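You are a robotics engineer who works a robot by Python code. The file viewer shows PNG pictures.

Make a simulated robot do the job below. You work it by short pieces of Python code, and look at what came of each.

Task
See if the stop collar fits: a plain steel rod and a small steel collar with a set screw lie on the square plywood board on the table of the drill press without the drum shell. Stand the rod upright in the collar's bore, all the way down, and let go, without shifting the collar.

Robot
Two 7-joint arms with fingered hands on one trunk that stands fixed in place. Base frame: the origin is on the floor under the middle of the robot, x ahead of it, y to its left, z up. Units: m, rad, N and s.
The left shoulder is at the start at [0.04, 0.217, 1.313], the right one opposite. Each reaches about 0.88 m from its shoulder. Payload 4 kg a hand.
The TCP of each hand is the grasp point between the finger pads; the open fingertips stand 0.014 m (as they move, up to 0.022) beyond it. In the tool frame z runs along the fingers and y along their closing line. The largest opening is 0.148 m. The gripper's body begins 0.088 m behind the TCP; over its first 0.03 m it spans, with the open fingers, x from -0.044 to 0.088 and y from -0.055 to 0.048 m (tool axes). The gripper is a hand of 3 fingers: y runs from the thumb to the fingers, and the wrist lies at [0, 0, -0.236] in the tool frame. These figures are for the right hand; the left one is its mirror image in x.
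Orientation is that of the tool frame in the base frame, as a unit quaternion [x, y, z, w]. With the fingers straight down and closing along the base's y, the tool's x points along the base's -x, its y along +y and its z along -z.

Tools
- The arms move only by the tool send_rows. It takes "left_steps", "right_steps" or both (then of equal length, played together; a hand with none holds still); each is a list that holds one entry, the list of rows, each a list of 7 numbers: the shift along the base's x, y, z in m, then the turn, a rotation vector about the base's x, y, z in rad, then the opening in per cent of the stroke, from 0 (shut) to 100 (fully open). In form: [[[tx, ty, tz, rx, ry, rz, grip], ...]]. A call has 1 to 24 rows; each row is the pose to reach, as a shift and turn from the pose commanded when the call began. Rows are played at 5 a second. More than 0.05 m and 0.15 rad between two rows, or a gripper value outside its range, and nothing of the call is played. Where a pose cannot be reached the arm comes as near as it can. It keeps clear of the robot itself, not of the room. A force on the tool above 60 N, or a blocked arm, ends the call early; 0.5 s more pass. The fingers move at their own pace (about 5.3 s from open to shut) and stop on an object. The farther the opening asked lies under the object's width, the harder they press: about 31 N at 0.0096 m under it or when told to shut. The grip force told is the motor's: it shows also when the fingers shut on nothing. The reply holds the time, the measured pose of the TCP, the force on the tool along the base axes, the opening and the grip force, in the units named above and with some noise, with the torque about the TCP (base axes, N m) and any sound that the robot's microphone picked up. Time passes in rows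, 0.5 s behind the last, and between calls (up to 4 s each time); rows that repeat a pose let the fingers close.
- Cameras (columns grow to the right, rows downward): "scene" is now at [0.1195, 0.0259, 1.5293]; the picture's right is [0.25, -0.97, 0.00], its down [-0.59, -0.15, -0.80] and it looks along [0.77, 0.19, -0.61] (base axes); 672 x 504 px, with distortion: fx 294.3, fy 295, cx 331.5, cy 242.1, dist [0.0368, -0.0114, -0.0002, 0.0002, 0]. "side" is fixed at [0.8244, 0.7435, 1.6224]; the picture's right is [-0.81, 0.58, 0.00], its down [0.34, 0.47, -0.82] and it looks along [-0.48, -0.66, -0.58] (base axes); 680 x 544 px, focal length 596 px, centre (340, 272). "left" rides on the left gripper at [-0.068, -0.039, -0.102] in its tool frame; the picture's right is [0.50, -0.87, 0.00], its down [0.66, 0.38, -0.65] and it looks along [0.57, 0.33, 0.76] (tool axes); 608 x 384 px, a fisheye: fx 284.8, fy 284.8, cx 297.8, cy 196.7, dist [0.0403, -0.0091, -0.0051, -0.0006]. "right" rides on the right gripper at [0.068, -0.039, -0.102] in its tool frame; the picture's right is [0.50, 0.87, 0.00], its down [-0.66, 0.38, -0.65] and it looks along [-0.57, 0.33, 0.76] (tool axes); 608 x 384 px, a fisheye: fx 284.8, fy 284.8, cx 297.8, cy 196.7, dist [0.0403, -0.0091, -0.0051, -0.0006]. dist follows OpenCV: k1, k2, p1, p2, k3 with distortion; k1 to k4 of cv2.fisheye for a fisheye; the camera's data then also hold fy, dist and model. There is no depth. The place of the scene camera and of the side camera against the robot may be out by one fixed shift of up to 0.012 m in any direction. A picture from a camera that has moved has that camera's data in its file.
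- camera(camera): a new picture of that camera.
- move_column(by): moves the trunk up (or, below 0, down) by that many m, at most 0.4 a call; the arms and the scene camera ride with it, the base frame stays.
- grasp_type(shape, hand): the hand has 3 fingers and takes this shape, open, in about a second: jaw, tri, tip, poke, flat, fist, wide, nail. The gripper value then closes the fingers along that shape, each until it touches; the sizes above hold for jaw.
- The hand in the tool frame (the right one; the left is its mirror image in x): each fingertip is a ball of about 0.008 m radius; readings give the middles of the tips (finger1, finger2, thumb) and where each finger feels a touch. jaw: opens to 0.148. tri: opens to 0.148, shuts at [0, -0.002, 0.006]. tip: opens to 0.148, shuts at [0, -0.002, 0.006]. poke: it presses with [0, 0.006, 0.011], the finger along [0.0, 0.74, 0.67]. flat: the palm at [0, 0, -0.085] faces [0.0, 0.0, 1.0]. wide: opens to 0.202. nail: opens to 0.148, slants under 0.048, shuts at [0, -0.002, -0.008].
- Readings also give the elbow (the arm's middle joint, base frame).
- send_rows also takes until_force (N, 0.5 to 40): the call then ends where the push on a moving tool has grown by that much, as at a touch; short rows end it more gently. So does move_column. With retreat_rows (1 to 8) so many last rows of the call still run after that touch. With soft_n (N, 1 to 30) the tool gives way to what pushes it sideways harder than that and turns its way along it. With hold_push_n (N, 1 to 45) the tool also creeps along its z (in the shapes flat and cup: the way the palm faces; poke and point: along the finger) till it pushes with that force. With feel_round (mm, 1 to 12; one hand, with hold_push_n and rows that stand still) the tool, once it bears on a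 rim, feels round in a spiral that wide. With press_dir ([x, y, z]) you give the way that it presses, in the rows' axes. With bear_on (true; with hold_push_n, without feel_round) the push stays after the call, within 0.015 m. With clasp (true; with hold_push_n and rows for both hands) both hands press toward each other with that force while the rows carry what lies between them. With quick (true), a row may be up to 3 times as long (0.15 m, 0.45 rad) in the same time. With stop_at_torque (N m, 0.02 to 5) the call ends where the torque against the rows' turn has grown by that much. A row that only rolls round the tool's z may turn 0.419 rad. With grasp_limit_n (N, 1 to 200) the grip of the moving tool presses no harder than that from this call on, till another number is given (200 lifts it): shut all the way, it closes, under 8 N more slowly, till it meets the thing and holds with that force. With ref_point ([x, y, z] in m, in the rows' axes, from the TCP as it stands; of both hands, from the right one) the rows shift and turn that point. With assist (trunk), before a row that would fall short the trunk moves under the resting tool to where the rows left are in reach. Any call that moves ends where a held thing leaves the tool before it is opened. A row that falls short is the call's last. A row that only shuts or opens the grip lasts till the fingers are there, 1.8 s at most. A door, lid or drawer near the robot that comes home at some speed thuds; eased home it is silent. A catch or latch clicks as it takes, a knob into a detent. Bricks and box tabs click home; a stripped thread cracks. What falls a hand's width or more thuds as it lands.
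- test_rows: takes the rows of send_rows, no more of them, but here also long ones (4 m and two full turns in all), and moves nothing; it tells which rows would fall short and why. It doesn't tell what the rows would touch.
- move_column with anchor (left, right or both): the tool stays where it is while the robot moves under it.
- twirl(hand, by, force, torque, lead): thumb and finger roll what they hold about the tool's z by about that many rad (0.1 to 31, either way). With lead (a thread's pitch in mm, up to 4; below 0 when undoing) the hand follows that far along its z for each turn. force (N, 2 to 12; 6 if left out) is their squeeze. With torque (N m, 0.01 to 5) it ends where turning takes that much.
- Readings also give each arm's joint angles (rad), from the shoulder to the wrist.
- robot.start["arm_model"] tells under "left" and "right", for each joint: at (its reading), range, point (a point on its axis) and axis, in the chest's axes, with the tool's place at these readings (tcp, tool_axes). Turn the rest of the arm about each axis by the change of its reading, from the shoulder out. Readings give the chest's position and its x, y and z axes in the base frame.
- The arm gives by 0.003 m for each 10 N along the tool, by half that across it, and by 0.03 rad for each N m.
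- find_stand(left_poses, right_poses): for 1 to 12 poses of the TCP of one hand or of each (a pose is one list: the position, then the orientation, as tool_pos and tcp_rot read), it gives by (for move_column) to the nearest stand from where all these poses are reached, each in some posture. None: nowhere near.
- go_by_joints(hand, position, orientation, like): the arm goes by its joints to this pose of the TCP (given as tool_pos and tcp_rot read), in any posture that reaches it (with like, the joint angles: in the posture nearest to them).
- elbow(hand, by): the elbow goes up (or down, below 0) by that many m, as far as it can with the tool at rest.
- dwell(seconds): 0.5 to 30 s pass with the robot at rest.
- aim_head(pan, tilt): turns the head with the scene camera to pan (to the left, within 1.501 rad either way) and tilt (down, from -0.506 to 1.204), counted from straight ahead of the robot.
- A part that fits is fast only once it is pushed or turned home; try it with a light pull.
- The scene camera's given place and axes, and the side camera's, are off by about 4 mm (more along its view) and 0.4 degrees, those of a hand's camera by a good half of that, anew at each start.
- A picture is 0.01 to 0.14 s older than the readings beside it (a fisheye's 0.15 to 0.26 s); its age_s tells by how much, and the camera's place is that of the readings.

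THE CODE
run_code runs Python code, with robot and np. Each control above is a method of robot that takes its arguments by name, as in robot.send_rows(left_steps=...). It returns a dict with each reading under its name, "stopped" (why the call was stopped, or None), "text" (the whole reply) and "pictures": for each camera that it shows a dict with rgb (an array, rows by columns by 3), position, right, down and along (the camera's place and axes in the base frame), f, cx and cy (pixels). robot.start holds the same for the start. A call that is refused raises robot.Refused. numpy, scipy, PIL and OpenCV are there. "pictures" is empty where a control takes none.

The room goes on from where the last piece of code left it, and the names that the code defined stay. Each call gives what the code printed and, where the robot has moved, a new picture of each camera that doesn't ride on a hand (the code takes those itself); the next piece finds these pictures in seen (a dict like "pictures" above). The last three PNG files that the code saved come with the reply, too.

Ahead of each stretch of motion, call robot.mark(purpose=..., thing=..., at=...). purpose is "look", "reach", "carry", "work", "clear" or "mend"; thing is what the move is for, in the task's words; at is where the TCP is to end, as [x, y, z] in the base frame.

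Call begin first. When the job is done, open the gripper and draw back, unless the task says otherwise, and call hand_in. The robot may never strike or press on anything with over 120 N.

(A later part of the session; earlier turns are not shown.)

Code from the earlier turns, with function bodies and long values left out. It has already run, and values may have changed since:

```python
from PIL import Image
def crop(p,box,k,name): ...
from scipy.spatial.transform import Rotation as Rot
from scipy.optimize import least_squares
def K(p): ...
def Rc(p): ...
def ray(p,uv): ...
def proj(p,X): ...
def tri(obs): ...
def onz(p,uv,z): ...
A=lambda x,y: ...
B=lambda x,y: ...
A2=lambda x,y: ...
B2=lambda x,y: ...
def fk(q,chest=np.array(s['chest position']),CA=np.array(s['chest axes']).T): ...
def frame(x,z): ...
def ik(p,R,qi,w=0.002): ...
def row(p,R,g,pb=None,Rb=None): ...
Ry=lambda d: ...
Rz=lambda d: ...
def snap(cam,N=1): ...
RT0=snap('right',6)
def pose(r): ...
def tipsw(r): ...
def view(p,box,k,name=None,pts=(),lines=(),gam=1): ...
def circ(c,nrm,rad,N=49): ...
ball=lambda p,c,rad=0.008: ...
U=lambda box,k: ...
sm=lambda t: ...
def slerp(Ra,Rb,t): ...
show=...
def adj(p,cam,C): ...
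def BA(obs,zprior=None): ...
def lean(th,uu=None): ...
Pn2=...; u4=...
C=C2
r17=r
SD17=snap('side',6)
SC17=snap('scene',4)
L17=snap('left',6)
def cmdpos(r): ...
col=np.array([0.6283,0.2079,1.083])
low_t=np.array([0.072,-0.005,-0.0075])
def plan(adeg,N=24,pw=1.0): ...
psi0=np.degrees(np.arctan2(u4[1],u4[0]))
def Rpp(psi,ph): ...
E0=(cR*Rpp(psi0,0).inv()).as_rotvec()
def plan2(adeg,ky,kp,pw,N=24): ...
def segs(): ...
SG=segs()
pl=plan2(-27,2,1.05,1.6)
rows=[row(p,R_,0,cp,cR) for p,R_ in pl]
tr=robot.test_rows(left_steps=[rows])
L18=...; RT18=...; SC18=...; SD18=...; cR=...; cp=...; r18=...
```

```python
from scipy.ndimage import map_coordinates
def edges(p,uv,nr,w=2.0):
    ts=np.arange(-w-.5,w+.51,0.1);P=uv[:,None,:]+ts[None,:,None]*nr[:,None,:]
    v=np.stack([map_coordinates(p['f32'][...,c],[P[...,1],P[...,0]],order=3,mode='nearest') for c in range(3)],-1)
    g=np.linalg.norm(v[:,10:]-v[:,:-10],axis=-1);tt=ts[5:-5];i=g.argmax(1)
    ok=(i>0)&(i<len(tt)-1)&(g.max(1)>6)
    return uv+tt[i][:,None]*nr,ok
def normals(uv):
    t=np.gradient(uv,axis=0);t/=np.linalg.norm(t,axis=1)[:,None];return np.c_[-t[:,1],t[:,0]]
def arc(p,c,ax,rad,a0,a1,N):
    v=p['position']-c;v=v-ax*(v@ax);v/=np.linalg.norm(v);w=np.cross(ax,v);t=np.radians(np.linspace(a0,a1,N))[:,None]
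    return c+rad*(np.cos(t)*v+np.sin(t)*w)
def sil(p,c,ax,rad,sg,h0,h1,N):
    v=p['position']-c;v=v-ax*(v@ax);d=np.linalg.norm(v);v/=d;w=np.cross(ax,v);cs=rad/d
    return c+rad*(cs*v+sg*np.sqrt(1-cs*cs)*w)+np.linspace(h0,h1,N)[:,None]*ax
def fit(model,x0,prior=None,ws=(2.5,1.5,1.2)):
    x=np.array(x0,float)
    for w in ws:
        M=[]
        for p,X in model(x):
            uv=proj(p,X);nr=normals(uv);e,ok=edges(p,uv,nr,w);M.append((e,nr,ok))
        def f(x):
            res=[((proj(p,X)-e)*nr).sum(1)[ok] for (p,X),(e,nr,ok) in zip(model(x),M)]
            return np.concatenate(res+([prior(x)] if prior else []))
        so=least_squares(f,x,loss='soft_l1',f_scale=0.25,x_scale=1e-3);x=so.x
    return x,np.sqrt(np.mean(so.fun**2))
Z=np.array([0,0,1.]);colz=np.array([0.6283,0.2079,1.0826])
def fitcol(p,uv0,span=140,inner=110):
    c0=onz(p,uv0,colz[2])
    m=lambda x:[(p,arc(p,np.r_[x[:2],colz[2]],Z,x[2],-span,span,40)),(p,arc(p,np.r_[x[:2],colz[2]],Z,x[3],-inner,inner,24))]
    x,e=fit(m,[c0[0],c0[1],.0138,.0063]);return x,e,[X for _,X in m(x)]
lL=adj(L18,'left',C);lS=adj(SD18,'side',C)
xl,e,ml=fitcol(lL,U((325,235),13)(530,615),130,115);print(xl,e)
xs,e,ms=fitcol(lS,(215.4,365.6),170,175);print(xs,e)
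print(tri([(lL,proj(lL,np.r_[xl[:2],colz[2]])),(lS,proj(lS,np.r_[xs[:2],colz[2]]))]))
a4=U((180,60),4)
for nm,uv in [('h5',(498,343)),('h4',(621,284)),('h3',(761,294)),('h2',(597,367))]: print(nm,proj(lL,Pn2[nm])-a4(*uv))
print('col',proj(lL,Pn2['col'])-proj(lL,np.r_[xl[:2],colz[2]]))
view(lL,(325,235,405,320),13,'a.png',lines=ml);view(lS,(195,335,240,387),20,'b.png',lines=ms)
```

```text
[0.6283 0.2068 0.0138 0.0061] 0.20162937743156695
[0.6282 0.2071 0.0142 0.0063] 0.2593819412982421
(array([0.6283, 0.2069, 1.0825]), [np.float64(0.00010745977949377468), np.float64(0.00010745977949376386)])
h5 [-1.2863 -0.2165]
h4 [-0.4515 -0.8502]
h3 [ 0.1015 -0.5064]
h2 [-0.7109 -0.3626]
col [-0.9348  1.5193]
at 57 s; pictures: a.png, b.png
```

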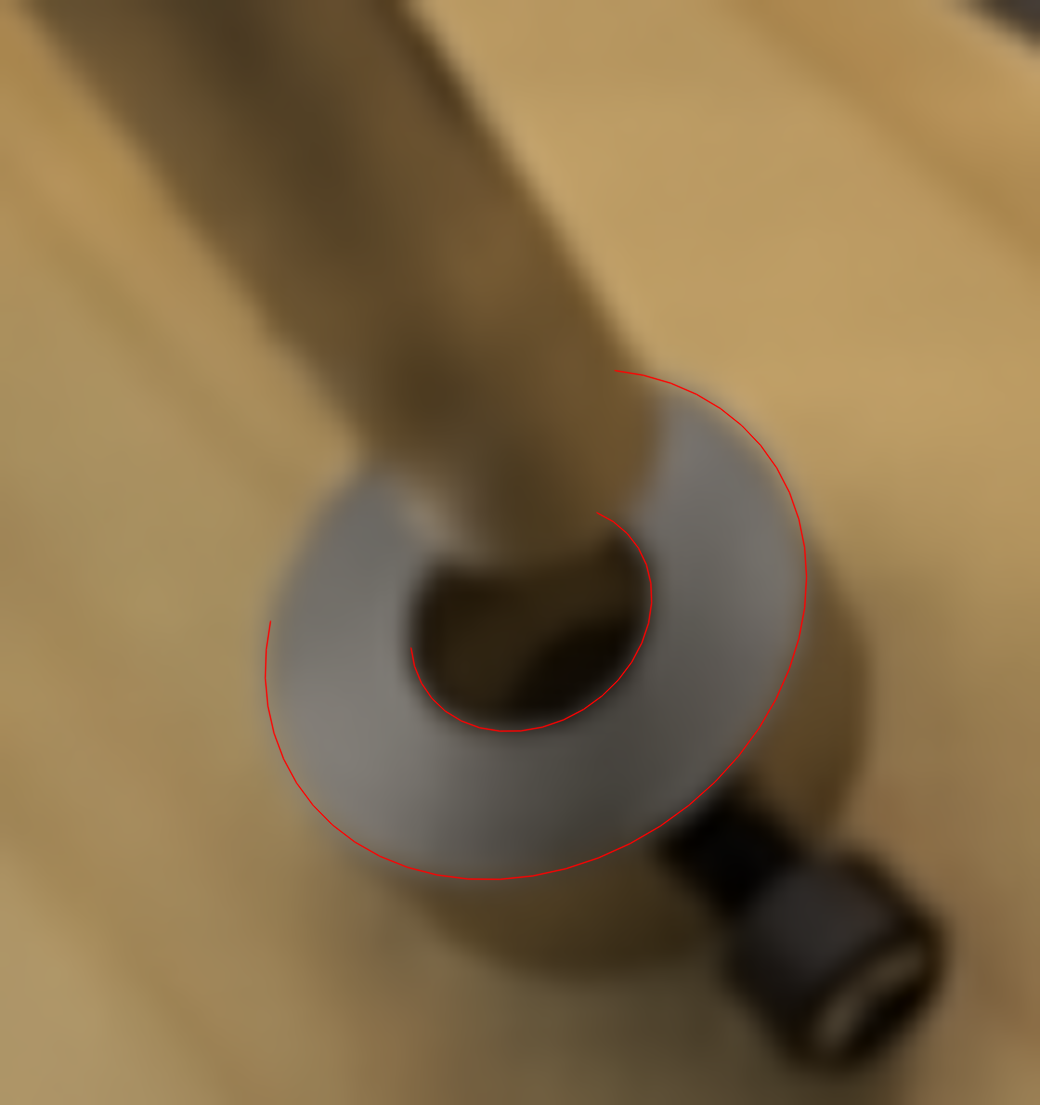

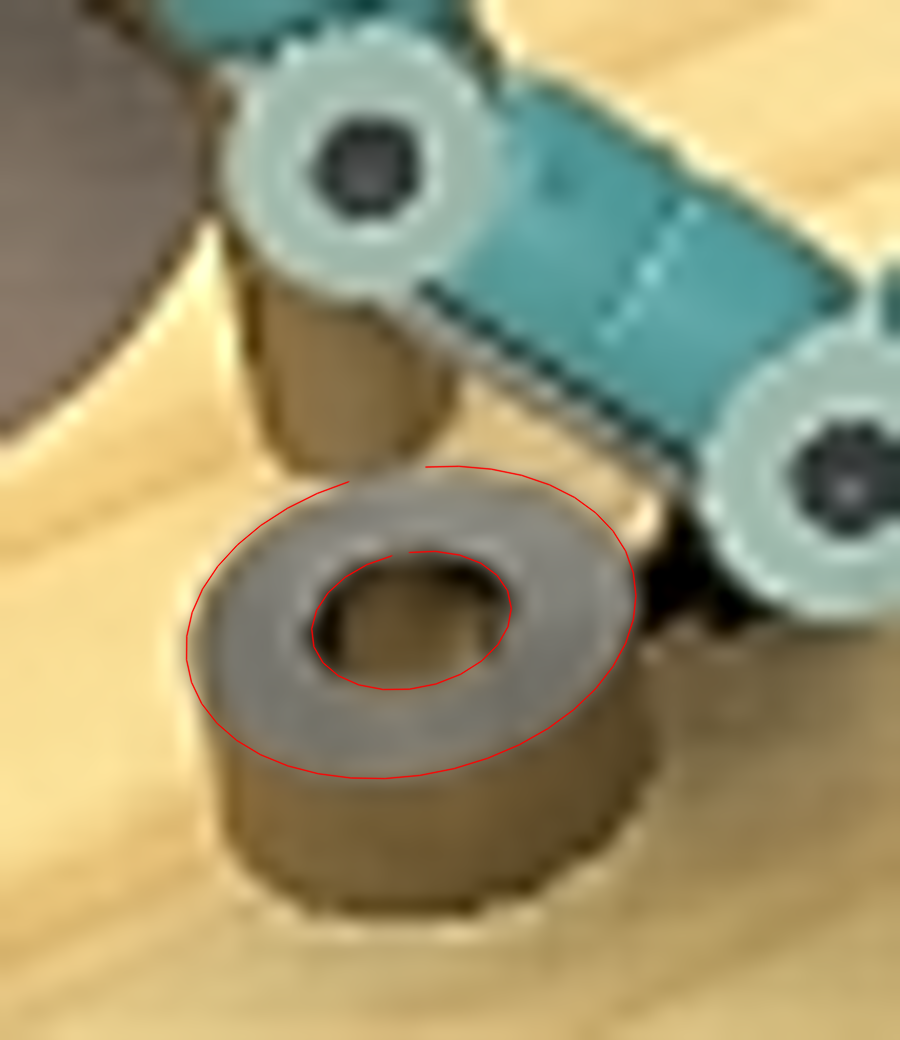

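```python
colz=np.array([0.6283,0.2069,1.0826])
def tie(p,x):
    q=dict(p);q['position']=p['position']+np.r_[colz[:2]-x[:2],0];return q
def fitrod(pL,pS,x0,hl=0.005,hs=0.002,ends=True):
    def m(x):
        c=x[:3];ax=np.r_[x[3:5],1];ax=ax/np.linalg.norm(ax)
        o=[(pL,sil(pL,c,ax,x[5],1,hl,0.044,30)),(pL,sil(pL,c,ax,x[5],-1,hl,0.044,30)),
           (pL,sil(pL,c,ax,x[5],1,0.074,0.089,14)),(pL,sil(pL,c,ax,x[5],-1,0.084,0.089,6)),(pL,sil(pL,c,ax,x[5],-1,0.097,0.114,10)),
           (pS,sil(pS,c,ax,x[6],1,hs,0.005,5)),(pS,sil(pS,c,ax,x[6],-1,hs,0.015,10)),
           (pS,sil(pS,c,ax,x[7],1,0.110,0.116,8)),(pS,sil(pS,c,ax,x[7],-1,0.092,0.112,14))]
        if ends: o+=[(pL,arc(pL,c+0.001*ax,ax,x[5],-60,75,14)),(pS,arc(pS,c+0.001*ax,ax,x[6],-75,75,10))]
        return o
    x,e=fit(m,list(x0)+[.006,.006,.006],lambda x:np.r_[(x[5:8]-.006)/.0005],ws=(3,2,1.3,1.2));return x,e,m(x)
pL,pS=tie(lL,xl),tie(lS,xs)
foot=tri([(pL,U((325,235),13)(525,440)),(pS,U((195,335),20)(358,414))]);top=tri([(pL,U((220,80),10)(228,185)),(pS,U((183,270),20)(315,203))]);print(foot,top,top[0]-foot[0])
d=top[0]-foot[0]
x,e,M=fitrod(pL,pS,[*foot[0],d[0]/d[2],d[1]/d[2]]);print(x,e,'offset mm',(x[:3]-colz)*1000,'tilt deg',np.degrees(x[3:5]))
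p_,R_=pose(r18);print(R_.inv().apply(x[:3]-p_),R_.inv().apply(np.r_[x[3:5],1]))
view(pL,(215,80,405,320),5,'a.png',lines=[X for p,X in M if p is pL]);view(pS,(180,270,240,387),10,'b.png',lines=[X for p,X in M if p is pS])
# cross-check in scene and right cameras
pc=adj(SC18,'scene',C);pc=tie(pc,onz(pc,U((285,190),12)(293,724),colz[2]));pr=tie(RT18,onz(RT18,U((295,225),12)(288,263),colz[2]))
ax=np.r_[x[3:5],1]
Image.fromarray(np.hstack([view(q,b,12,lines=[sil(q,x[:3],ax,.006,sg,0,.12,10) for sg in(1,-1)]+[circ(x[:3]+.12*ax,ax,.006),circ(colz,Z,.014)]) for q,b in((pc,(285,190,335,270)),(pr,(295,228,345,308)))])).save('c.png')
```

```text
(array([0.6274, 0.2021, 1.096 ]), [np.float64(0.0005431659155878765), np.float64(0.0005431659155881404)]) (array([0.6291, 0.2025, 1.2141]), [np.float64(0.0017634884819672267), np.float64(0.001763488481967018)]) [0.0017 0.0003 0.1181]
[0.6261 0.2025 1.095  0.0338 0.0053 0.0061 0.0077 0.0066] 0.3873954112468478 offset mm [-2.2424 -4.4257 12.363 ] tilt deg [1.9366 0.3016]
[ 0.0707 -0.01   -0.0098] [-1.0001  0.0146  0.029 ]
at 57 s; pictures: a.png, b.png, c.png
```

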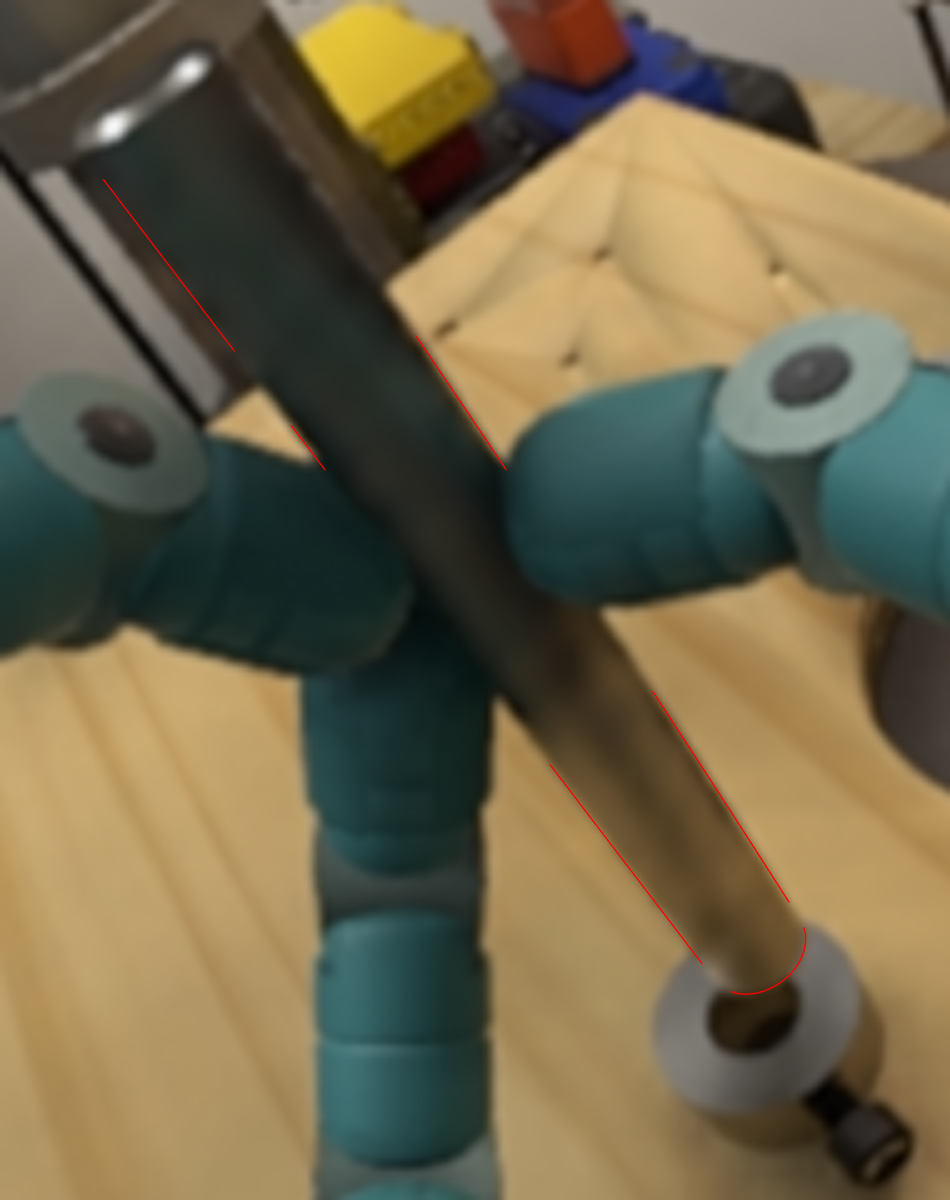

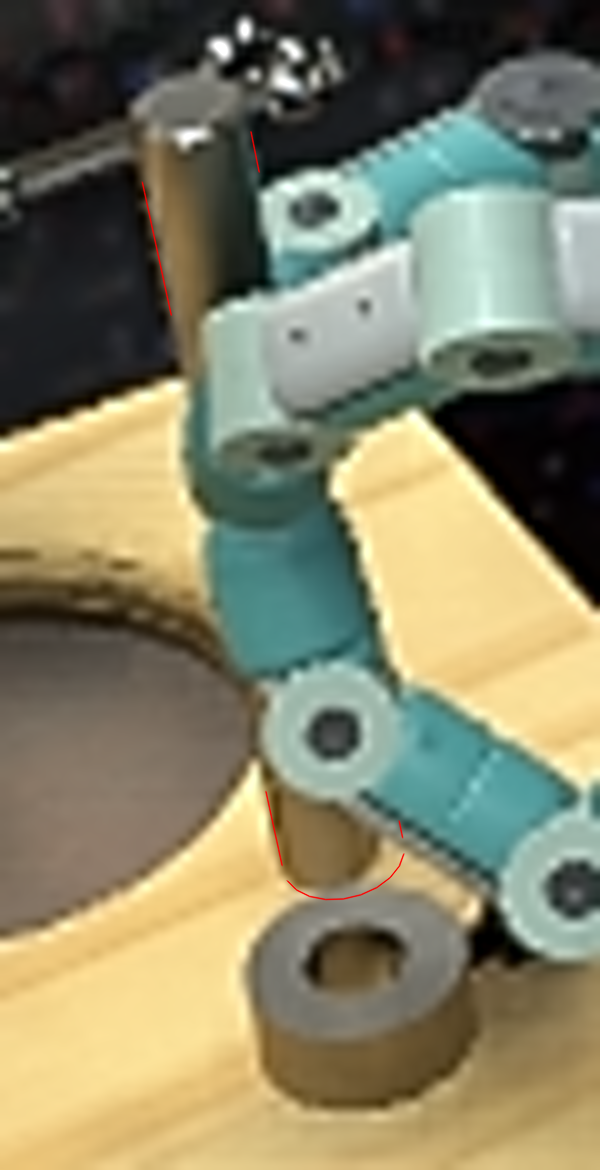

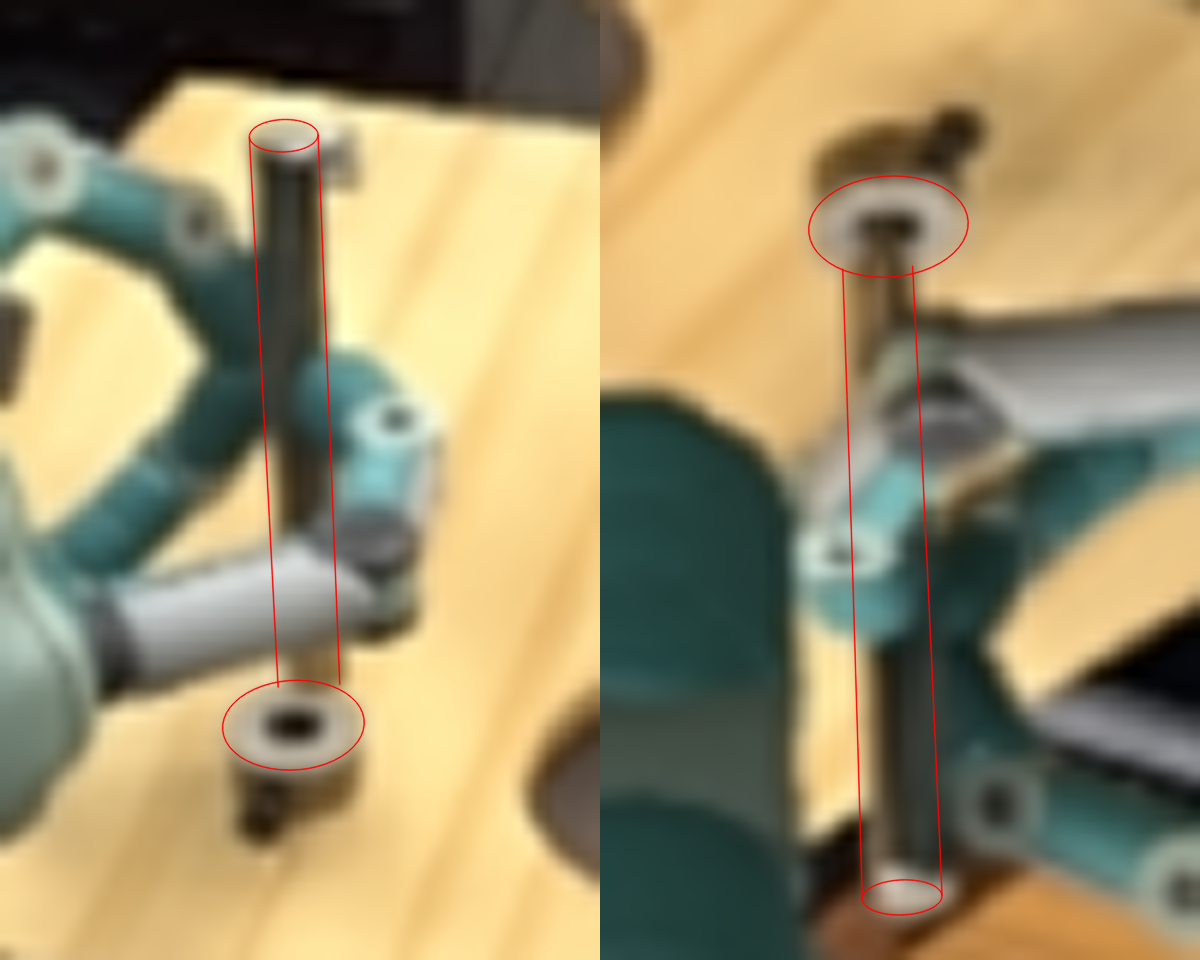

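```python
def fitrod(pL,pS,x0,hl=0.005,ends=True,ws=(1.5,1.2,1.0,1.0)):
    def m(x):
        c=x[:3];ax=np.r_[x[3:5],1];ax=ax/np.linalg.norm(ax)
        o=[(pL,sil(pL,c,ax,x[5],1,hl,0.050,30)),(pL,sil(pL,c,ax,x[5],-1,hl,0.050,30)),
           (pL,sil(pL,c,ax,x[5],1,0.076,0.092,14)),(pL,sil(pL,c,ax,x[5],-1,0.086,0.091,8)),
           (pS,sil(pS,c,ax,x[6],1,0.001,0.002,4)),(pS,sil(pS,c,ax,x[6],-1,0.001,0.015,10)),
           (pS,sil(pS,c,ax,x[7],1,0.110,0.118,8)),(pS,sil(pS,c,ax,x[7],-1,0.092,0.112,14))]
        if ends: o+=[(pL,arc(pL,c+0.001*ax,ax,x[5],-60,75,14)),(pS,arc(pS,c+0.001*ax,ax,x[6],-80,80,12))]
        return o
    x,e=fit(m,list(x0)+[.006,.006,.006],lambda x:np.r_[(x[5:8]-.006)/.0002],ws=ws);return x,e,m(x)
x,e,M=fitrod(pL,pS,[0.6277,0.2025,1.0953,0.022,0.005]);print(x,e,'offset mm',(x[:3]-colz)*1000,'tilt deg',np.degrees(x[3:5]))
p_,R_=pose(r18);print(R_.inv().apply(x[:3]-p_),R_.inv().apply(np.r_[x[3:5],1]))
ax=np.r_[x[3:5],1]
view(pL,(215,80,405,320),5,'a.png',lines=[X for p,X in M if p is pL]+[circ(x[:3]+.119*ax,ax,.006)]);view(pS,(180,270,240,387),10,'b.png',lines=[X for p,X in M if p is pS]+[circ(x[:3]+.119*ax,ax,.006)])
Image.fromarray(np.hstack([view(q,b,12,lines=[sil(q,x[:3],ax,.006,sg,0,.12,10) for sg in(1,-1)]+[circ(x[:3]+.119*ax,ax,.006),circ(colz,Z,.014)]) for q,b in((pc,(285,190,335,270)),(pr,(295,228,345,308)))])).save('c.png')
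```

```text
[0.6278 0.2022 1.0957 0.0186 0.0075 0.0062 0.0062 0.0063] 0.25937146043556314 offset mm [-0.4949 -4.6745 13.133 ] tilt deg [1.064  0.4317]
[ 0.0699 -0.0095 -0.0082] [-1.0001  0.0097  0.0144]
at 57 s; pictures: a.png, b.png, c.png
```

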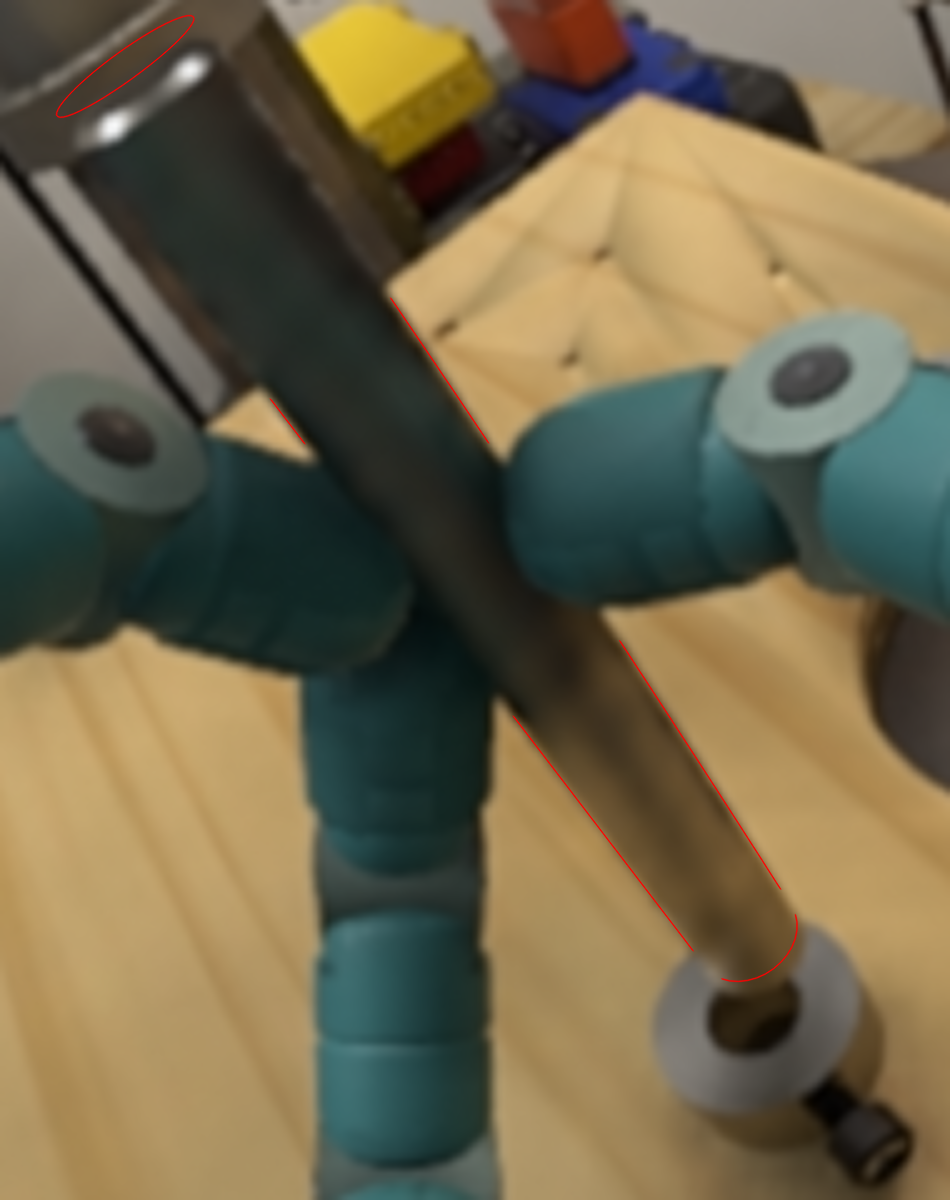

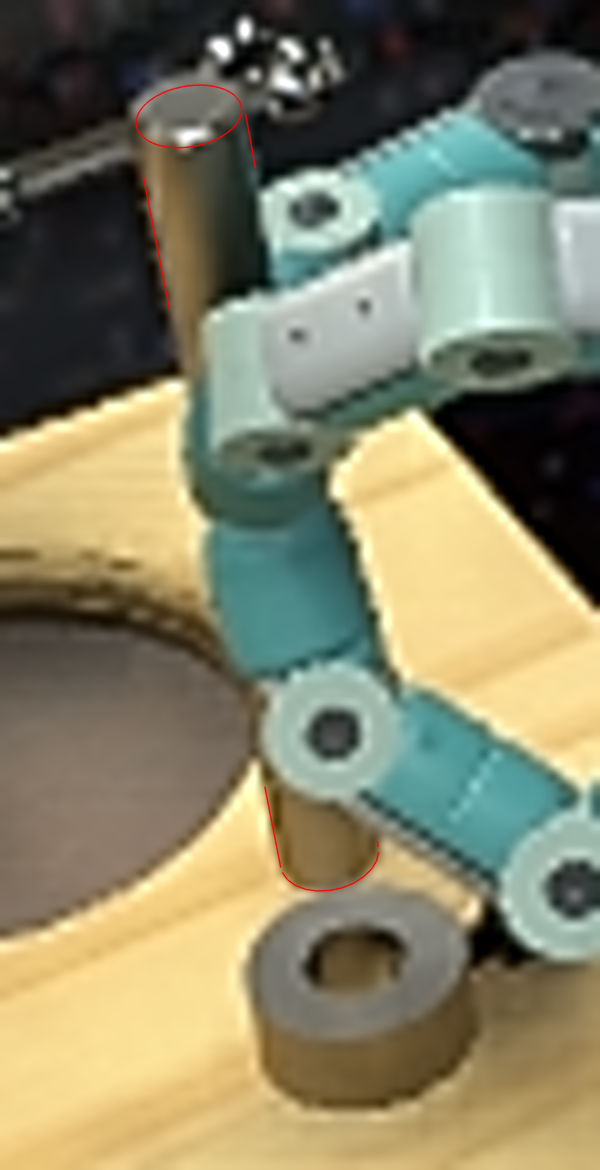

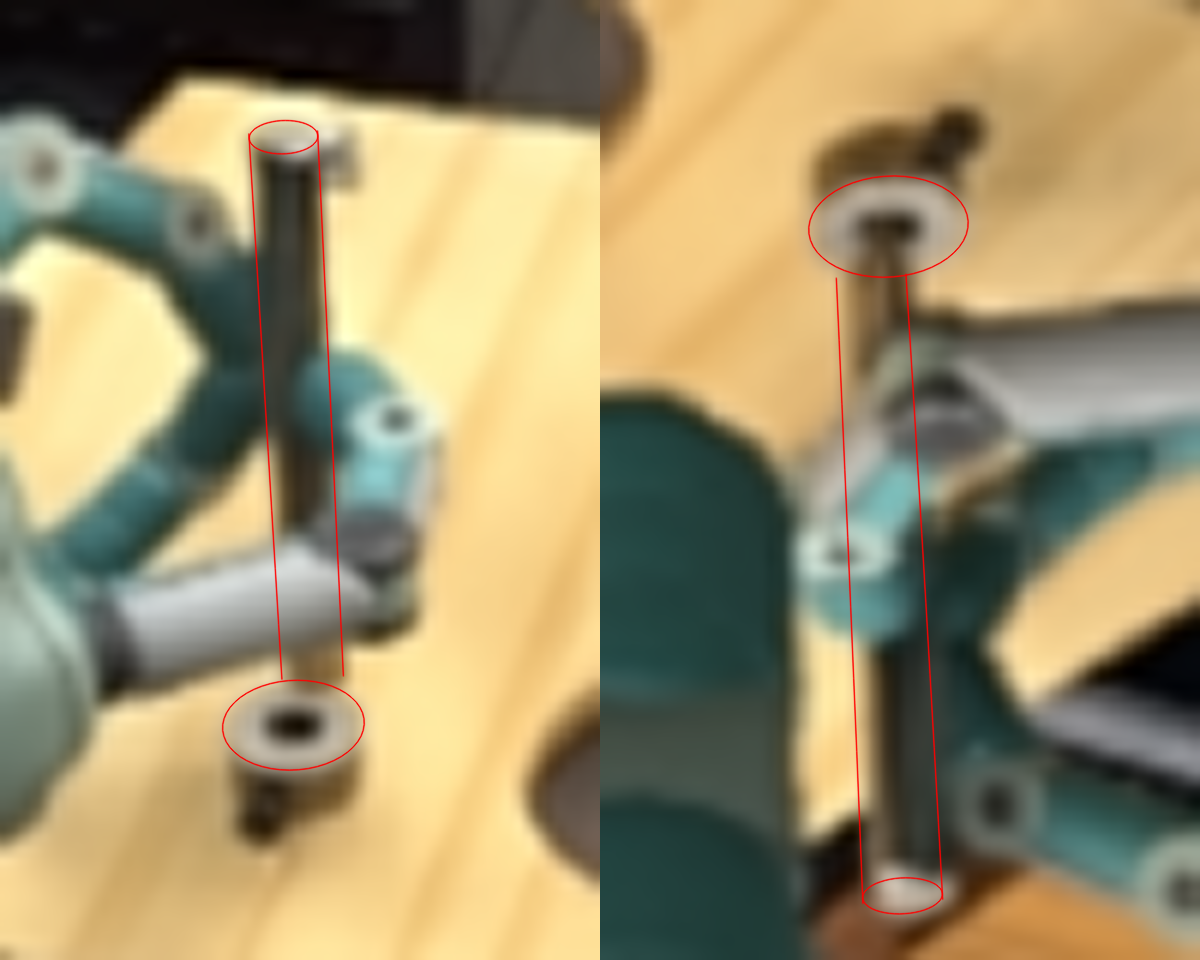

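```python
ft=np.array([0.0712,-0.0095,-0.0082])  # foot in tool frame
def nudge(d,w,fs,zs=None,**kw):
    global cp,cR
    f0=cp+cR.apply(ft);rows=[];zs=fs if zs is None else zs
    for f,g in zip(fs,zs):
        R_=Rot.from_rotvec(np.array(w)*f)*cR;p=f0+np.array(d)*[f,f,g]-R_.apply(ft);rows.append(row(p,R_,0,cp,cR))
    r=robot.send_rows(left_steps=[rows],**kw)
    if not r['stopped']: cp,cR=p,R_
    return r
footw=lambda r:pose(r)[0]+pose(r)[1].apply(ft)
r=nudge([0.0005,0.0047,-0.008],[0.006,-0.018,0],[.25,.65,.92,1,1],[.1,.35,.65,.9,1],until_force=3);show(r);r19=r
print('foot moved',footw(r19)-footw(r18),(pose(r19)[1]*pose(r18)[1].inv()).as_rotvec())
SC19=snap('scene',8);RT19=snap('right',10);SD19=snap('side',8);L19=snap('left',12)
view(L19,(315,225,395,310),13,'a.png');view(SD19,(195,335,240,387),20,'b.png')
Image.fromarray(np.hstack([view(SC19,(285,190,335,270),12),view(RT19,(295,225,345,305),12)])).save('c.png')
```

```text
time_s: 58.8
left_tool_pos: [0.6392, 0.2126, 1.1577]
left_tcp_rot: [0.169, 0.682, -0.164, 0.692]
left_contact_force: [0.2, 0.7, -1.0]
left_moment: [0.01, 0.0, 0.02]
left_finger_gap: 0.0129
left_gripper_force: 10.2
left_shape: nail
left_fingertips: [[-0.0059, 0.0059, -0.0101], [0.0064, 0.0073, -0.011], [-0.0003, -0.017, -0.0089]]
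left_touch: [[-0.0043, 0.0024, -0.0079], [0.0051, 0.0023, -0.008], [0.0001, -0.0128, -0.0086]]
left_joint angles: [0.48, 0.74, -0.475, 1.909, -2.735, 0.422, -1.316]
left_elbow: [0.1939, 0.451, 1.0811]
left joints allow a turn about the tool's z of: [1.92, -4.363]
chest position: [0.0057, 0.001, 1.3131]
chest axes: [[1.0, 0.0, -0.0042], [0.0, 1.0, -0.0012], [0.0042, 0.0012, 1.0]]
foot moved [ 0.0009  0.006  -0.0081] [ 0.0091 -0.0167 -0.0013]
at 59 s; pictures: scene, side, a.png, b.png, c.png
```

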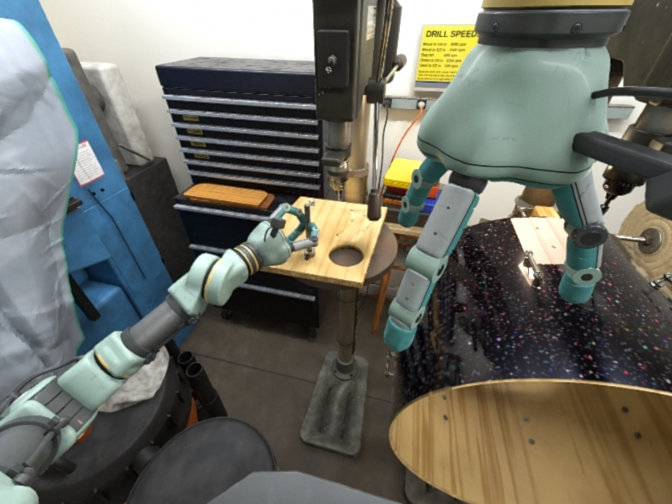

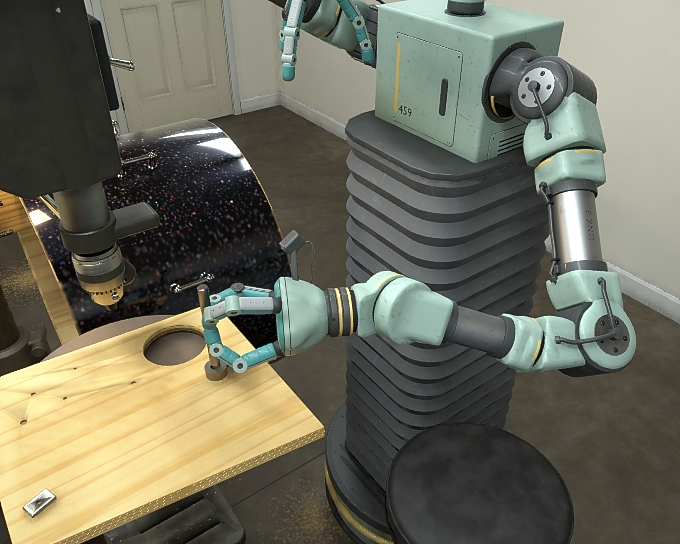

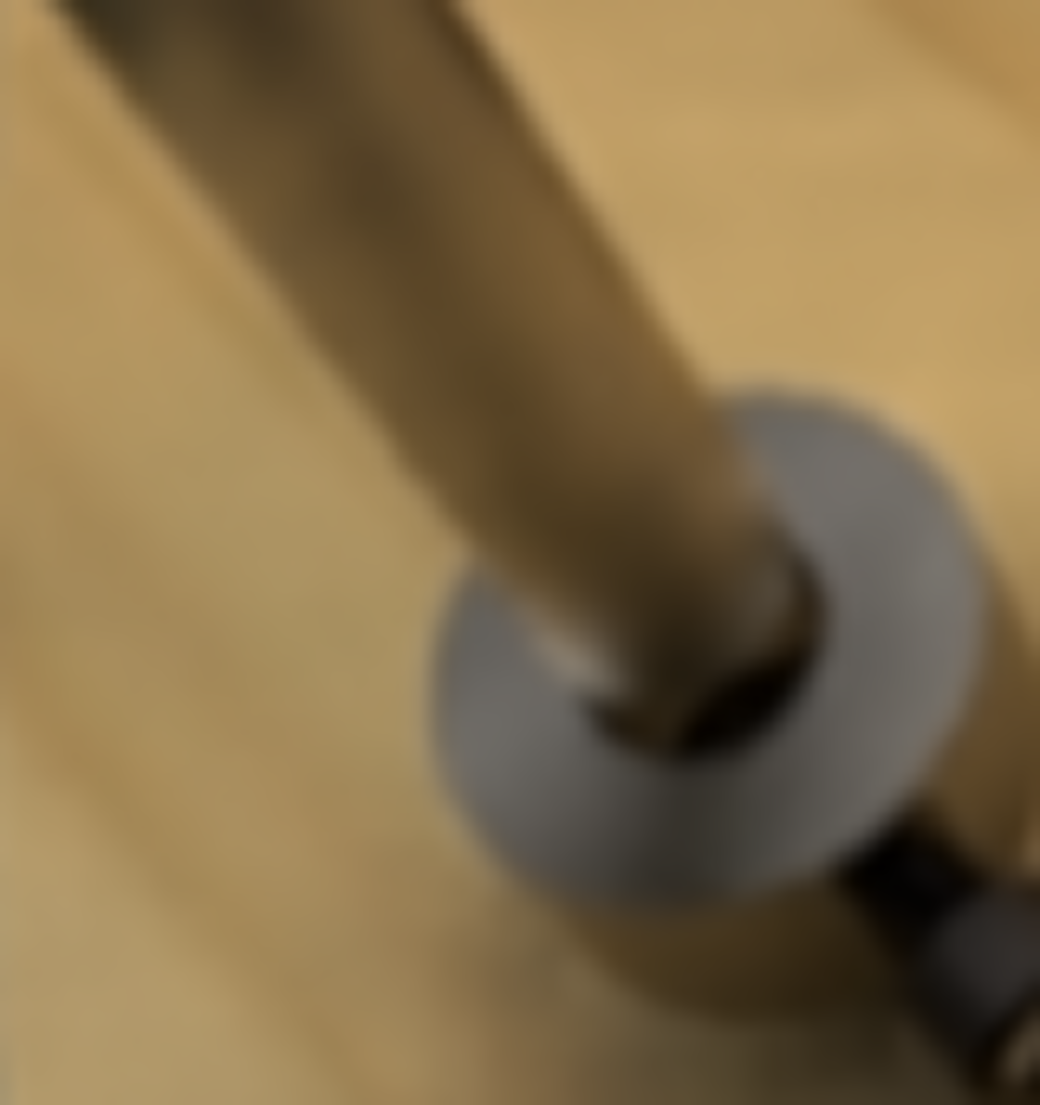

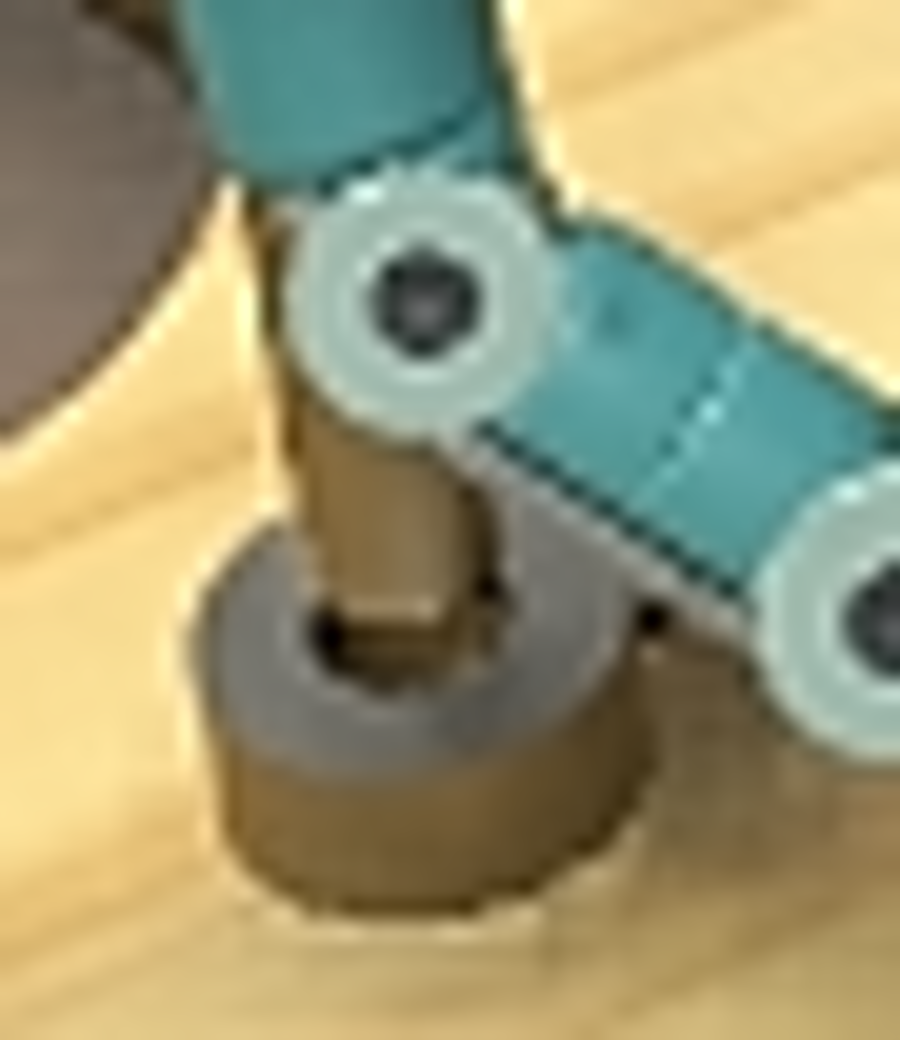

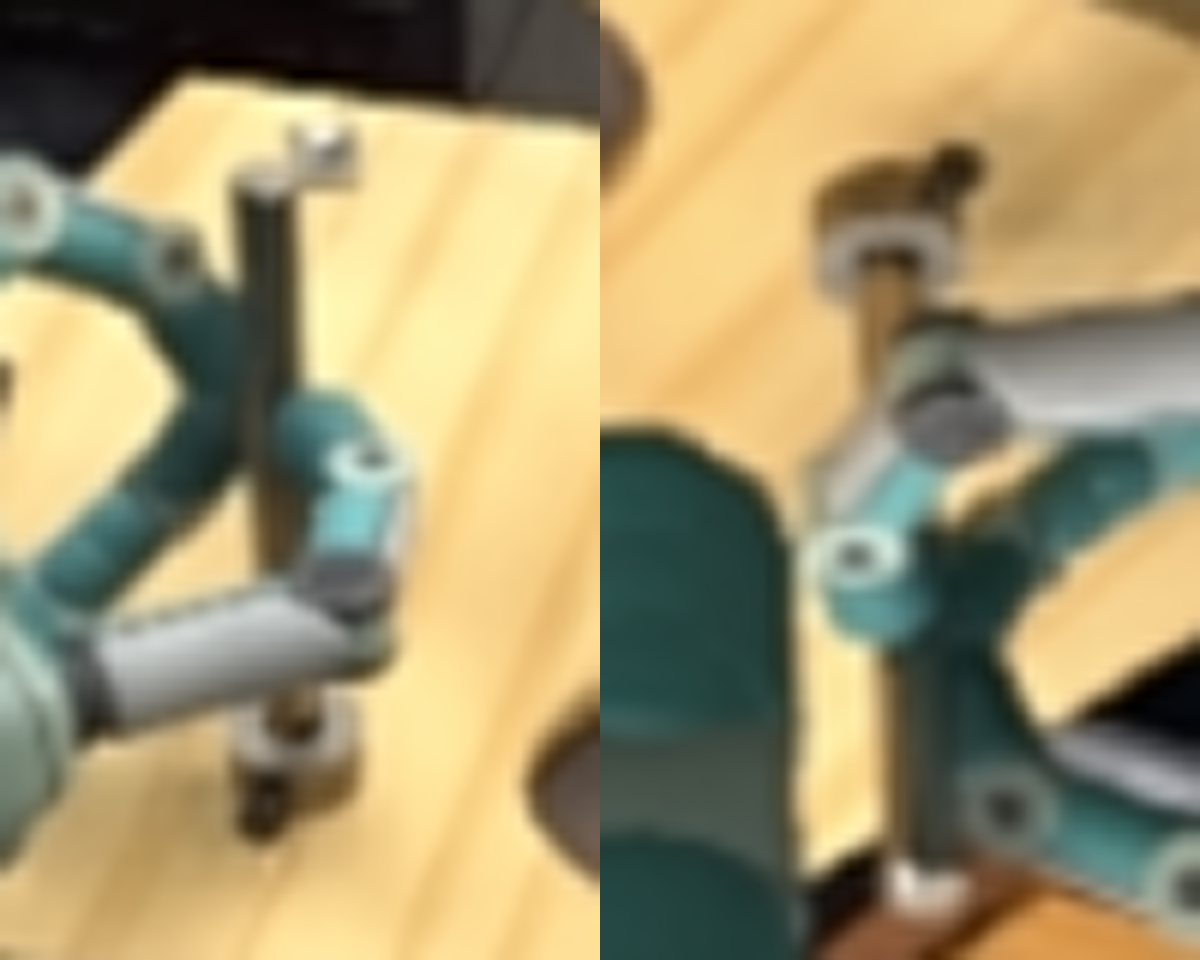

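```python
def measure(L,SD,uvL,x0):
    lL=adj(L,'left',C);c0=onz(lL,uvL,colz[2])
    m=lambda x:[(lL,arc(lL,np.r_[x[:2],colz[2]],Z,x[2],-140,140,50)),(lL,arc(lL,np.r_[x[:2],colz[2]],Z,x[3],-65,75,20))]
    xl,e=fit(m,[c0[0],c0[1],.0138,.0062]);print('col',xl,e)
    pL=tie(lL,xl);pS=tie(adj(SD,'side',C),xs)
    def mr(x):
        c=np.r_[x[:2],colz[2]];ax=np.r_[x[2:4],1];ax=ax/np.linalg.norm(ax);h=x0[2]
        return [(pL,sil(pL,c,ax,x[4],1,max(.018,h+.005),h+0.050,30)),(pL,sil(pL,c,ax,x[4],-1,max(.018,h+.005),h+0.050,30)),
           (pL,sil(pL,c,ax,x[4],1,h+0.078,h+0.092,14)),(pL,sil(pL,c,ax,x[4],-1,h+0.087,h+0.092,8)),
           (pS,sil(pS,c,ax,x[5],1,h+0.001,h+0.005,6)),(pS,sil(pS,c,ax,x[5],-1,h+0.006,h+0.028,14)),
           (pS,sil(pS,c,ax,x[6],1,h+0.110,h+0.118,8)),(pS,sil(pS,c,ax,x[6],-1,h+0.098,h+0.116,14))]
    x,e=fit(mr,[colz[0]+x0[0],colz[1]+x0[1],0,0,.006,.006,.006],lambda x:(x[4:7]-.0061)/.0002,ws=(1.6,1.2,1.0,1.0))
    print('offset mm',(x[:2]-colz[:2])*1000,'tilt',np.degrees(x[2:4]),x[4:],e)
    M=mr(x);c=np.r_[x[:2],colz[2]]
    view(pL,(315,225,405,310),12,'a.png',lines=[X for p,X in M if p is pL]+[circ(colz,Z,xl[2]),circ(colz,Z,xl[3]),circ(c+[0,0,x0[2]],Z,.006)])
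    view(pS,(190,280,240,387),12,'b.png',lines=[X for p,X in M if p is pS]+[circ(colz,Z,.014),circ(c+[0,0,x0[2]],Z,.006)])
    return x
x19=measure(L19,SD19,U((315,225),13)(703,640),[0.0003,0.0010,0.004])
```

```text
col [0.6266 0.2107 0.0137 0.0061] 0.2695608679285547
offset mm [0.1911 0.9786] tilt [-0.2421 -0.3949] [0.0061 0.0061 0.0064] 0.23581860459404463
at 59 s; pictures: a.png, b.png
```

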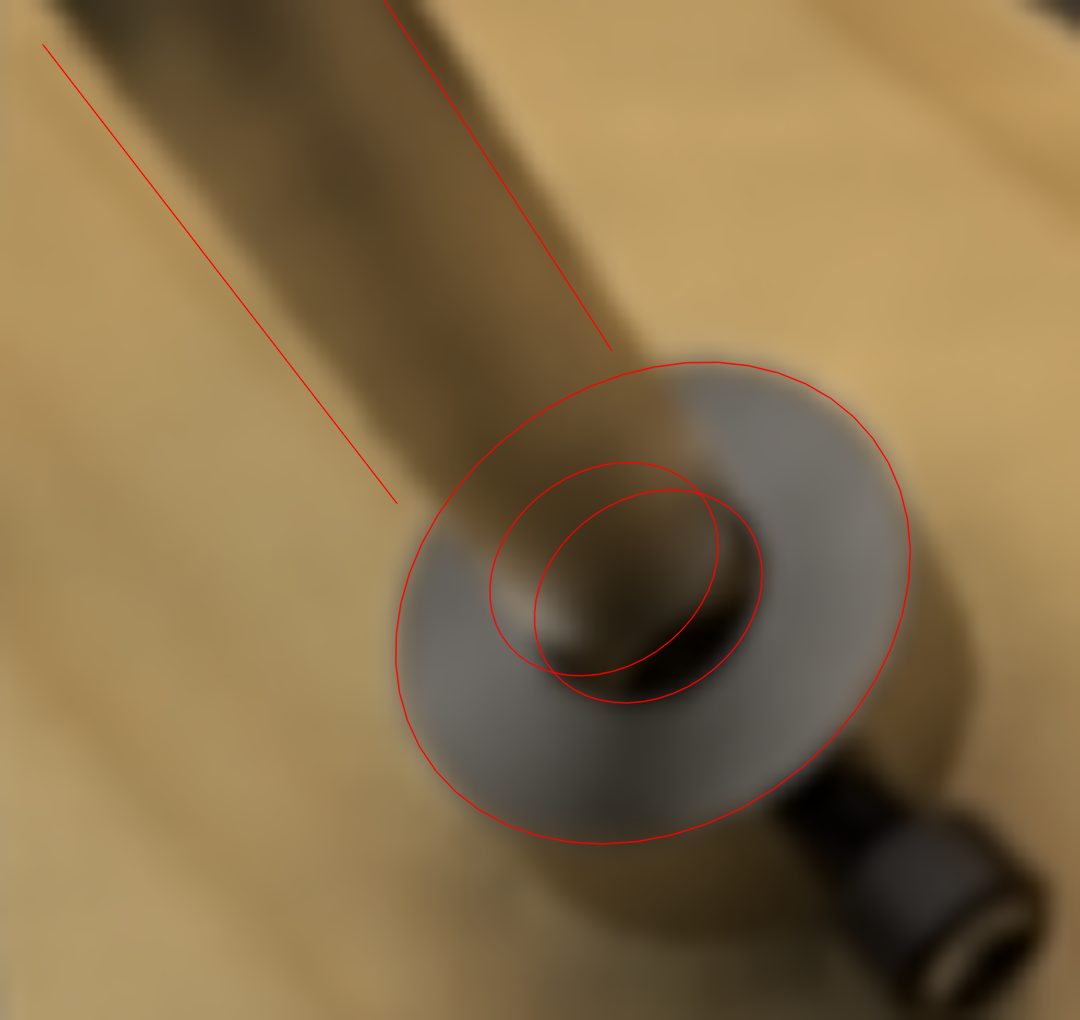

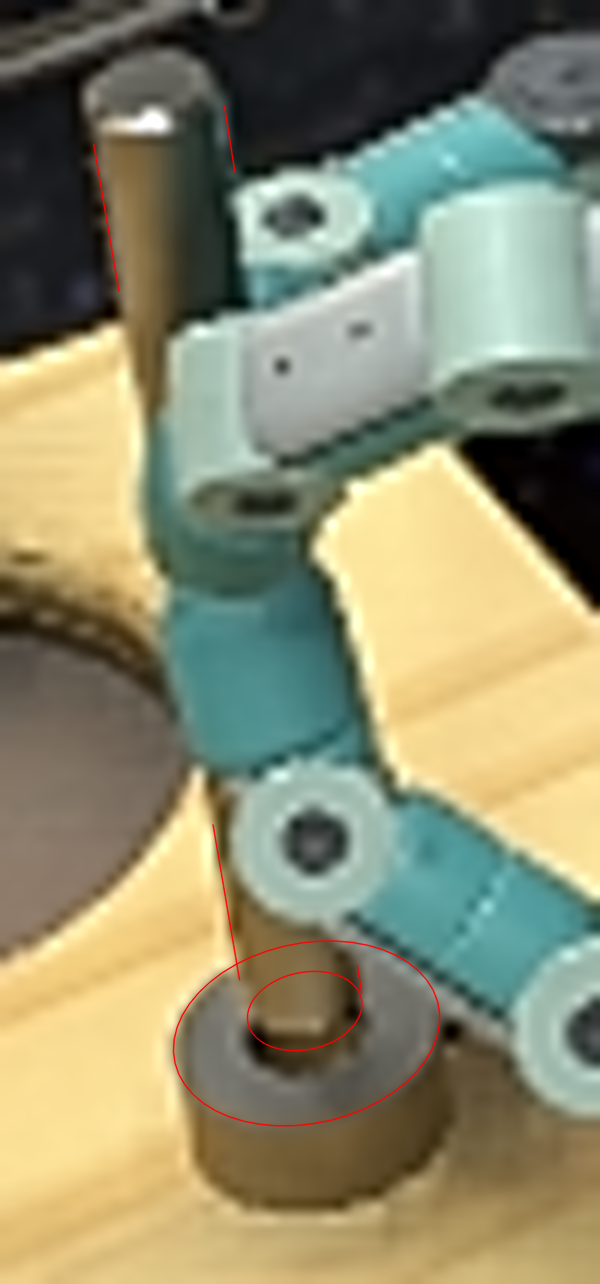

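```python
for L,rr in ((L17,r17),(L18,r18),(L19,r19)):
    p_,R_=pose(rr);print(L['position'],R_.inv().apply(L['position']-p_),R_.inv().apply(L['along']),R_.inv().apply(L['right']))
for i in range(3):
    q=robot.camera(camera='left')['pictures']['left'];print(q['position'],q['along'],q['right'])
print(proj(adj(L19,'left',C),colz),U((315,225),13)(703,640),proj(adj(L18,'left',C),colz))
x19=measure(L19,SD19,U((315,225),13)(703,640),[0.0,-0.0004,0.005])
```

```text
[0.7549 0.341  1.1927] [-0.067  -0.0407 -0.102 ] [0.5654 0.3245 0.7584] [ 0.4984 -0.8669 -0.0006]
[0.5304 0.2164 1.2332] [-0.0675 -0.0421 -0.1011] [0.5665 0.3253 0.7571] [ 0.4984 -0.8669 -0.0005]
[0.5283 0.2229 1.2239] [-0.0679 -0.0409 -0.1025] [0.5651 0.3272 0.7574] [ 0.5008 -0.8655  0.0002]
[0.5283 0.2229 1.2239] [ 0.8318 -0.0539 -0.5525] [-0.3883 -0.7678 -0.5096]
[0.5283 0.2229 1.2239] [ 0.8318 -0.0539 -0.5525] [-0.3883 -0.7678 -0.5096]
[0.5283 0.2229 1.2239] [ 0.8318 -0.0539 -0.5525] [-0.3883 -0.7678 -0.5096]
[371.665  268.2814] (368.61538461538464, 273.7692307692308) [365.2065 281.9684]
col [0.6266 0.2107 0.0137 0.0061] 0.2695608679285547
offset mm [-0.2258 -0.386 ] tilt [-0.1829 -0.1912] [0.0061 0.0061 0.0063] 0.18490150064566907
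at 59 s; pictures: a.png, b.png
```

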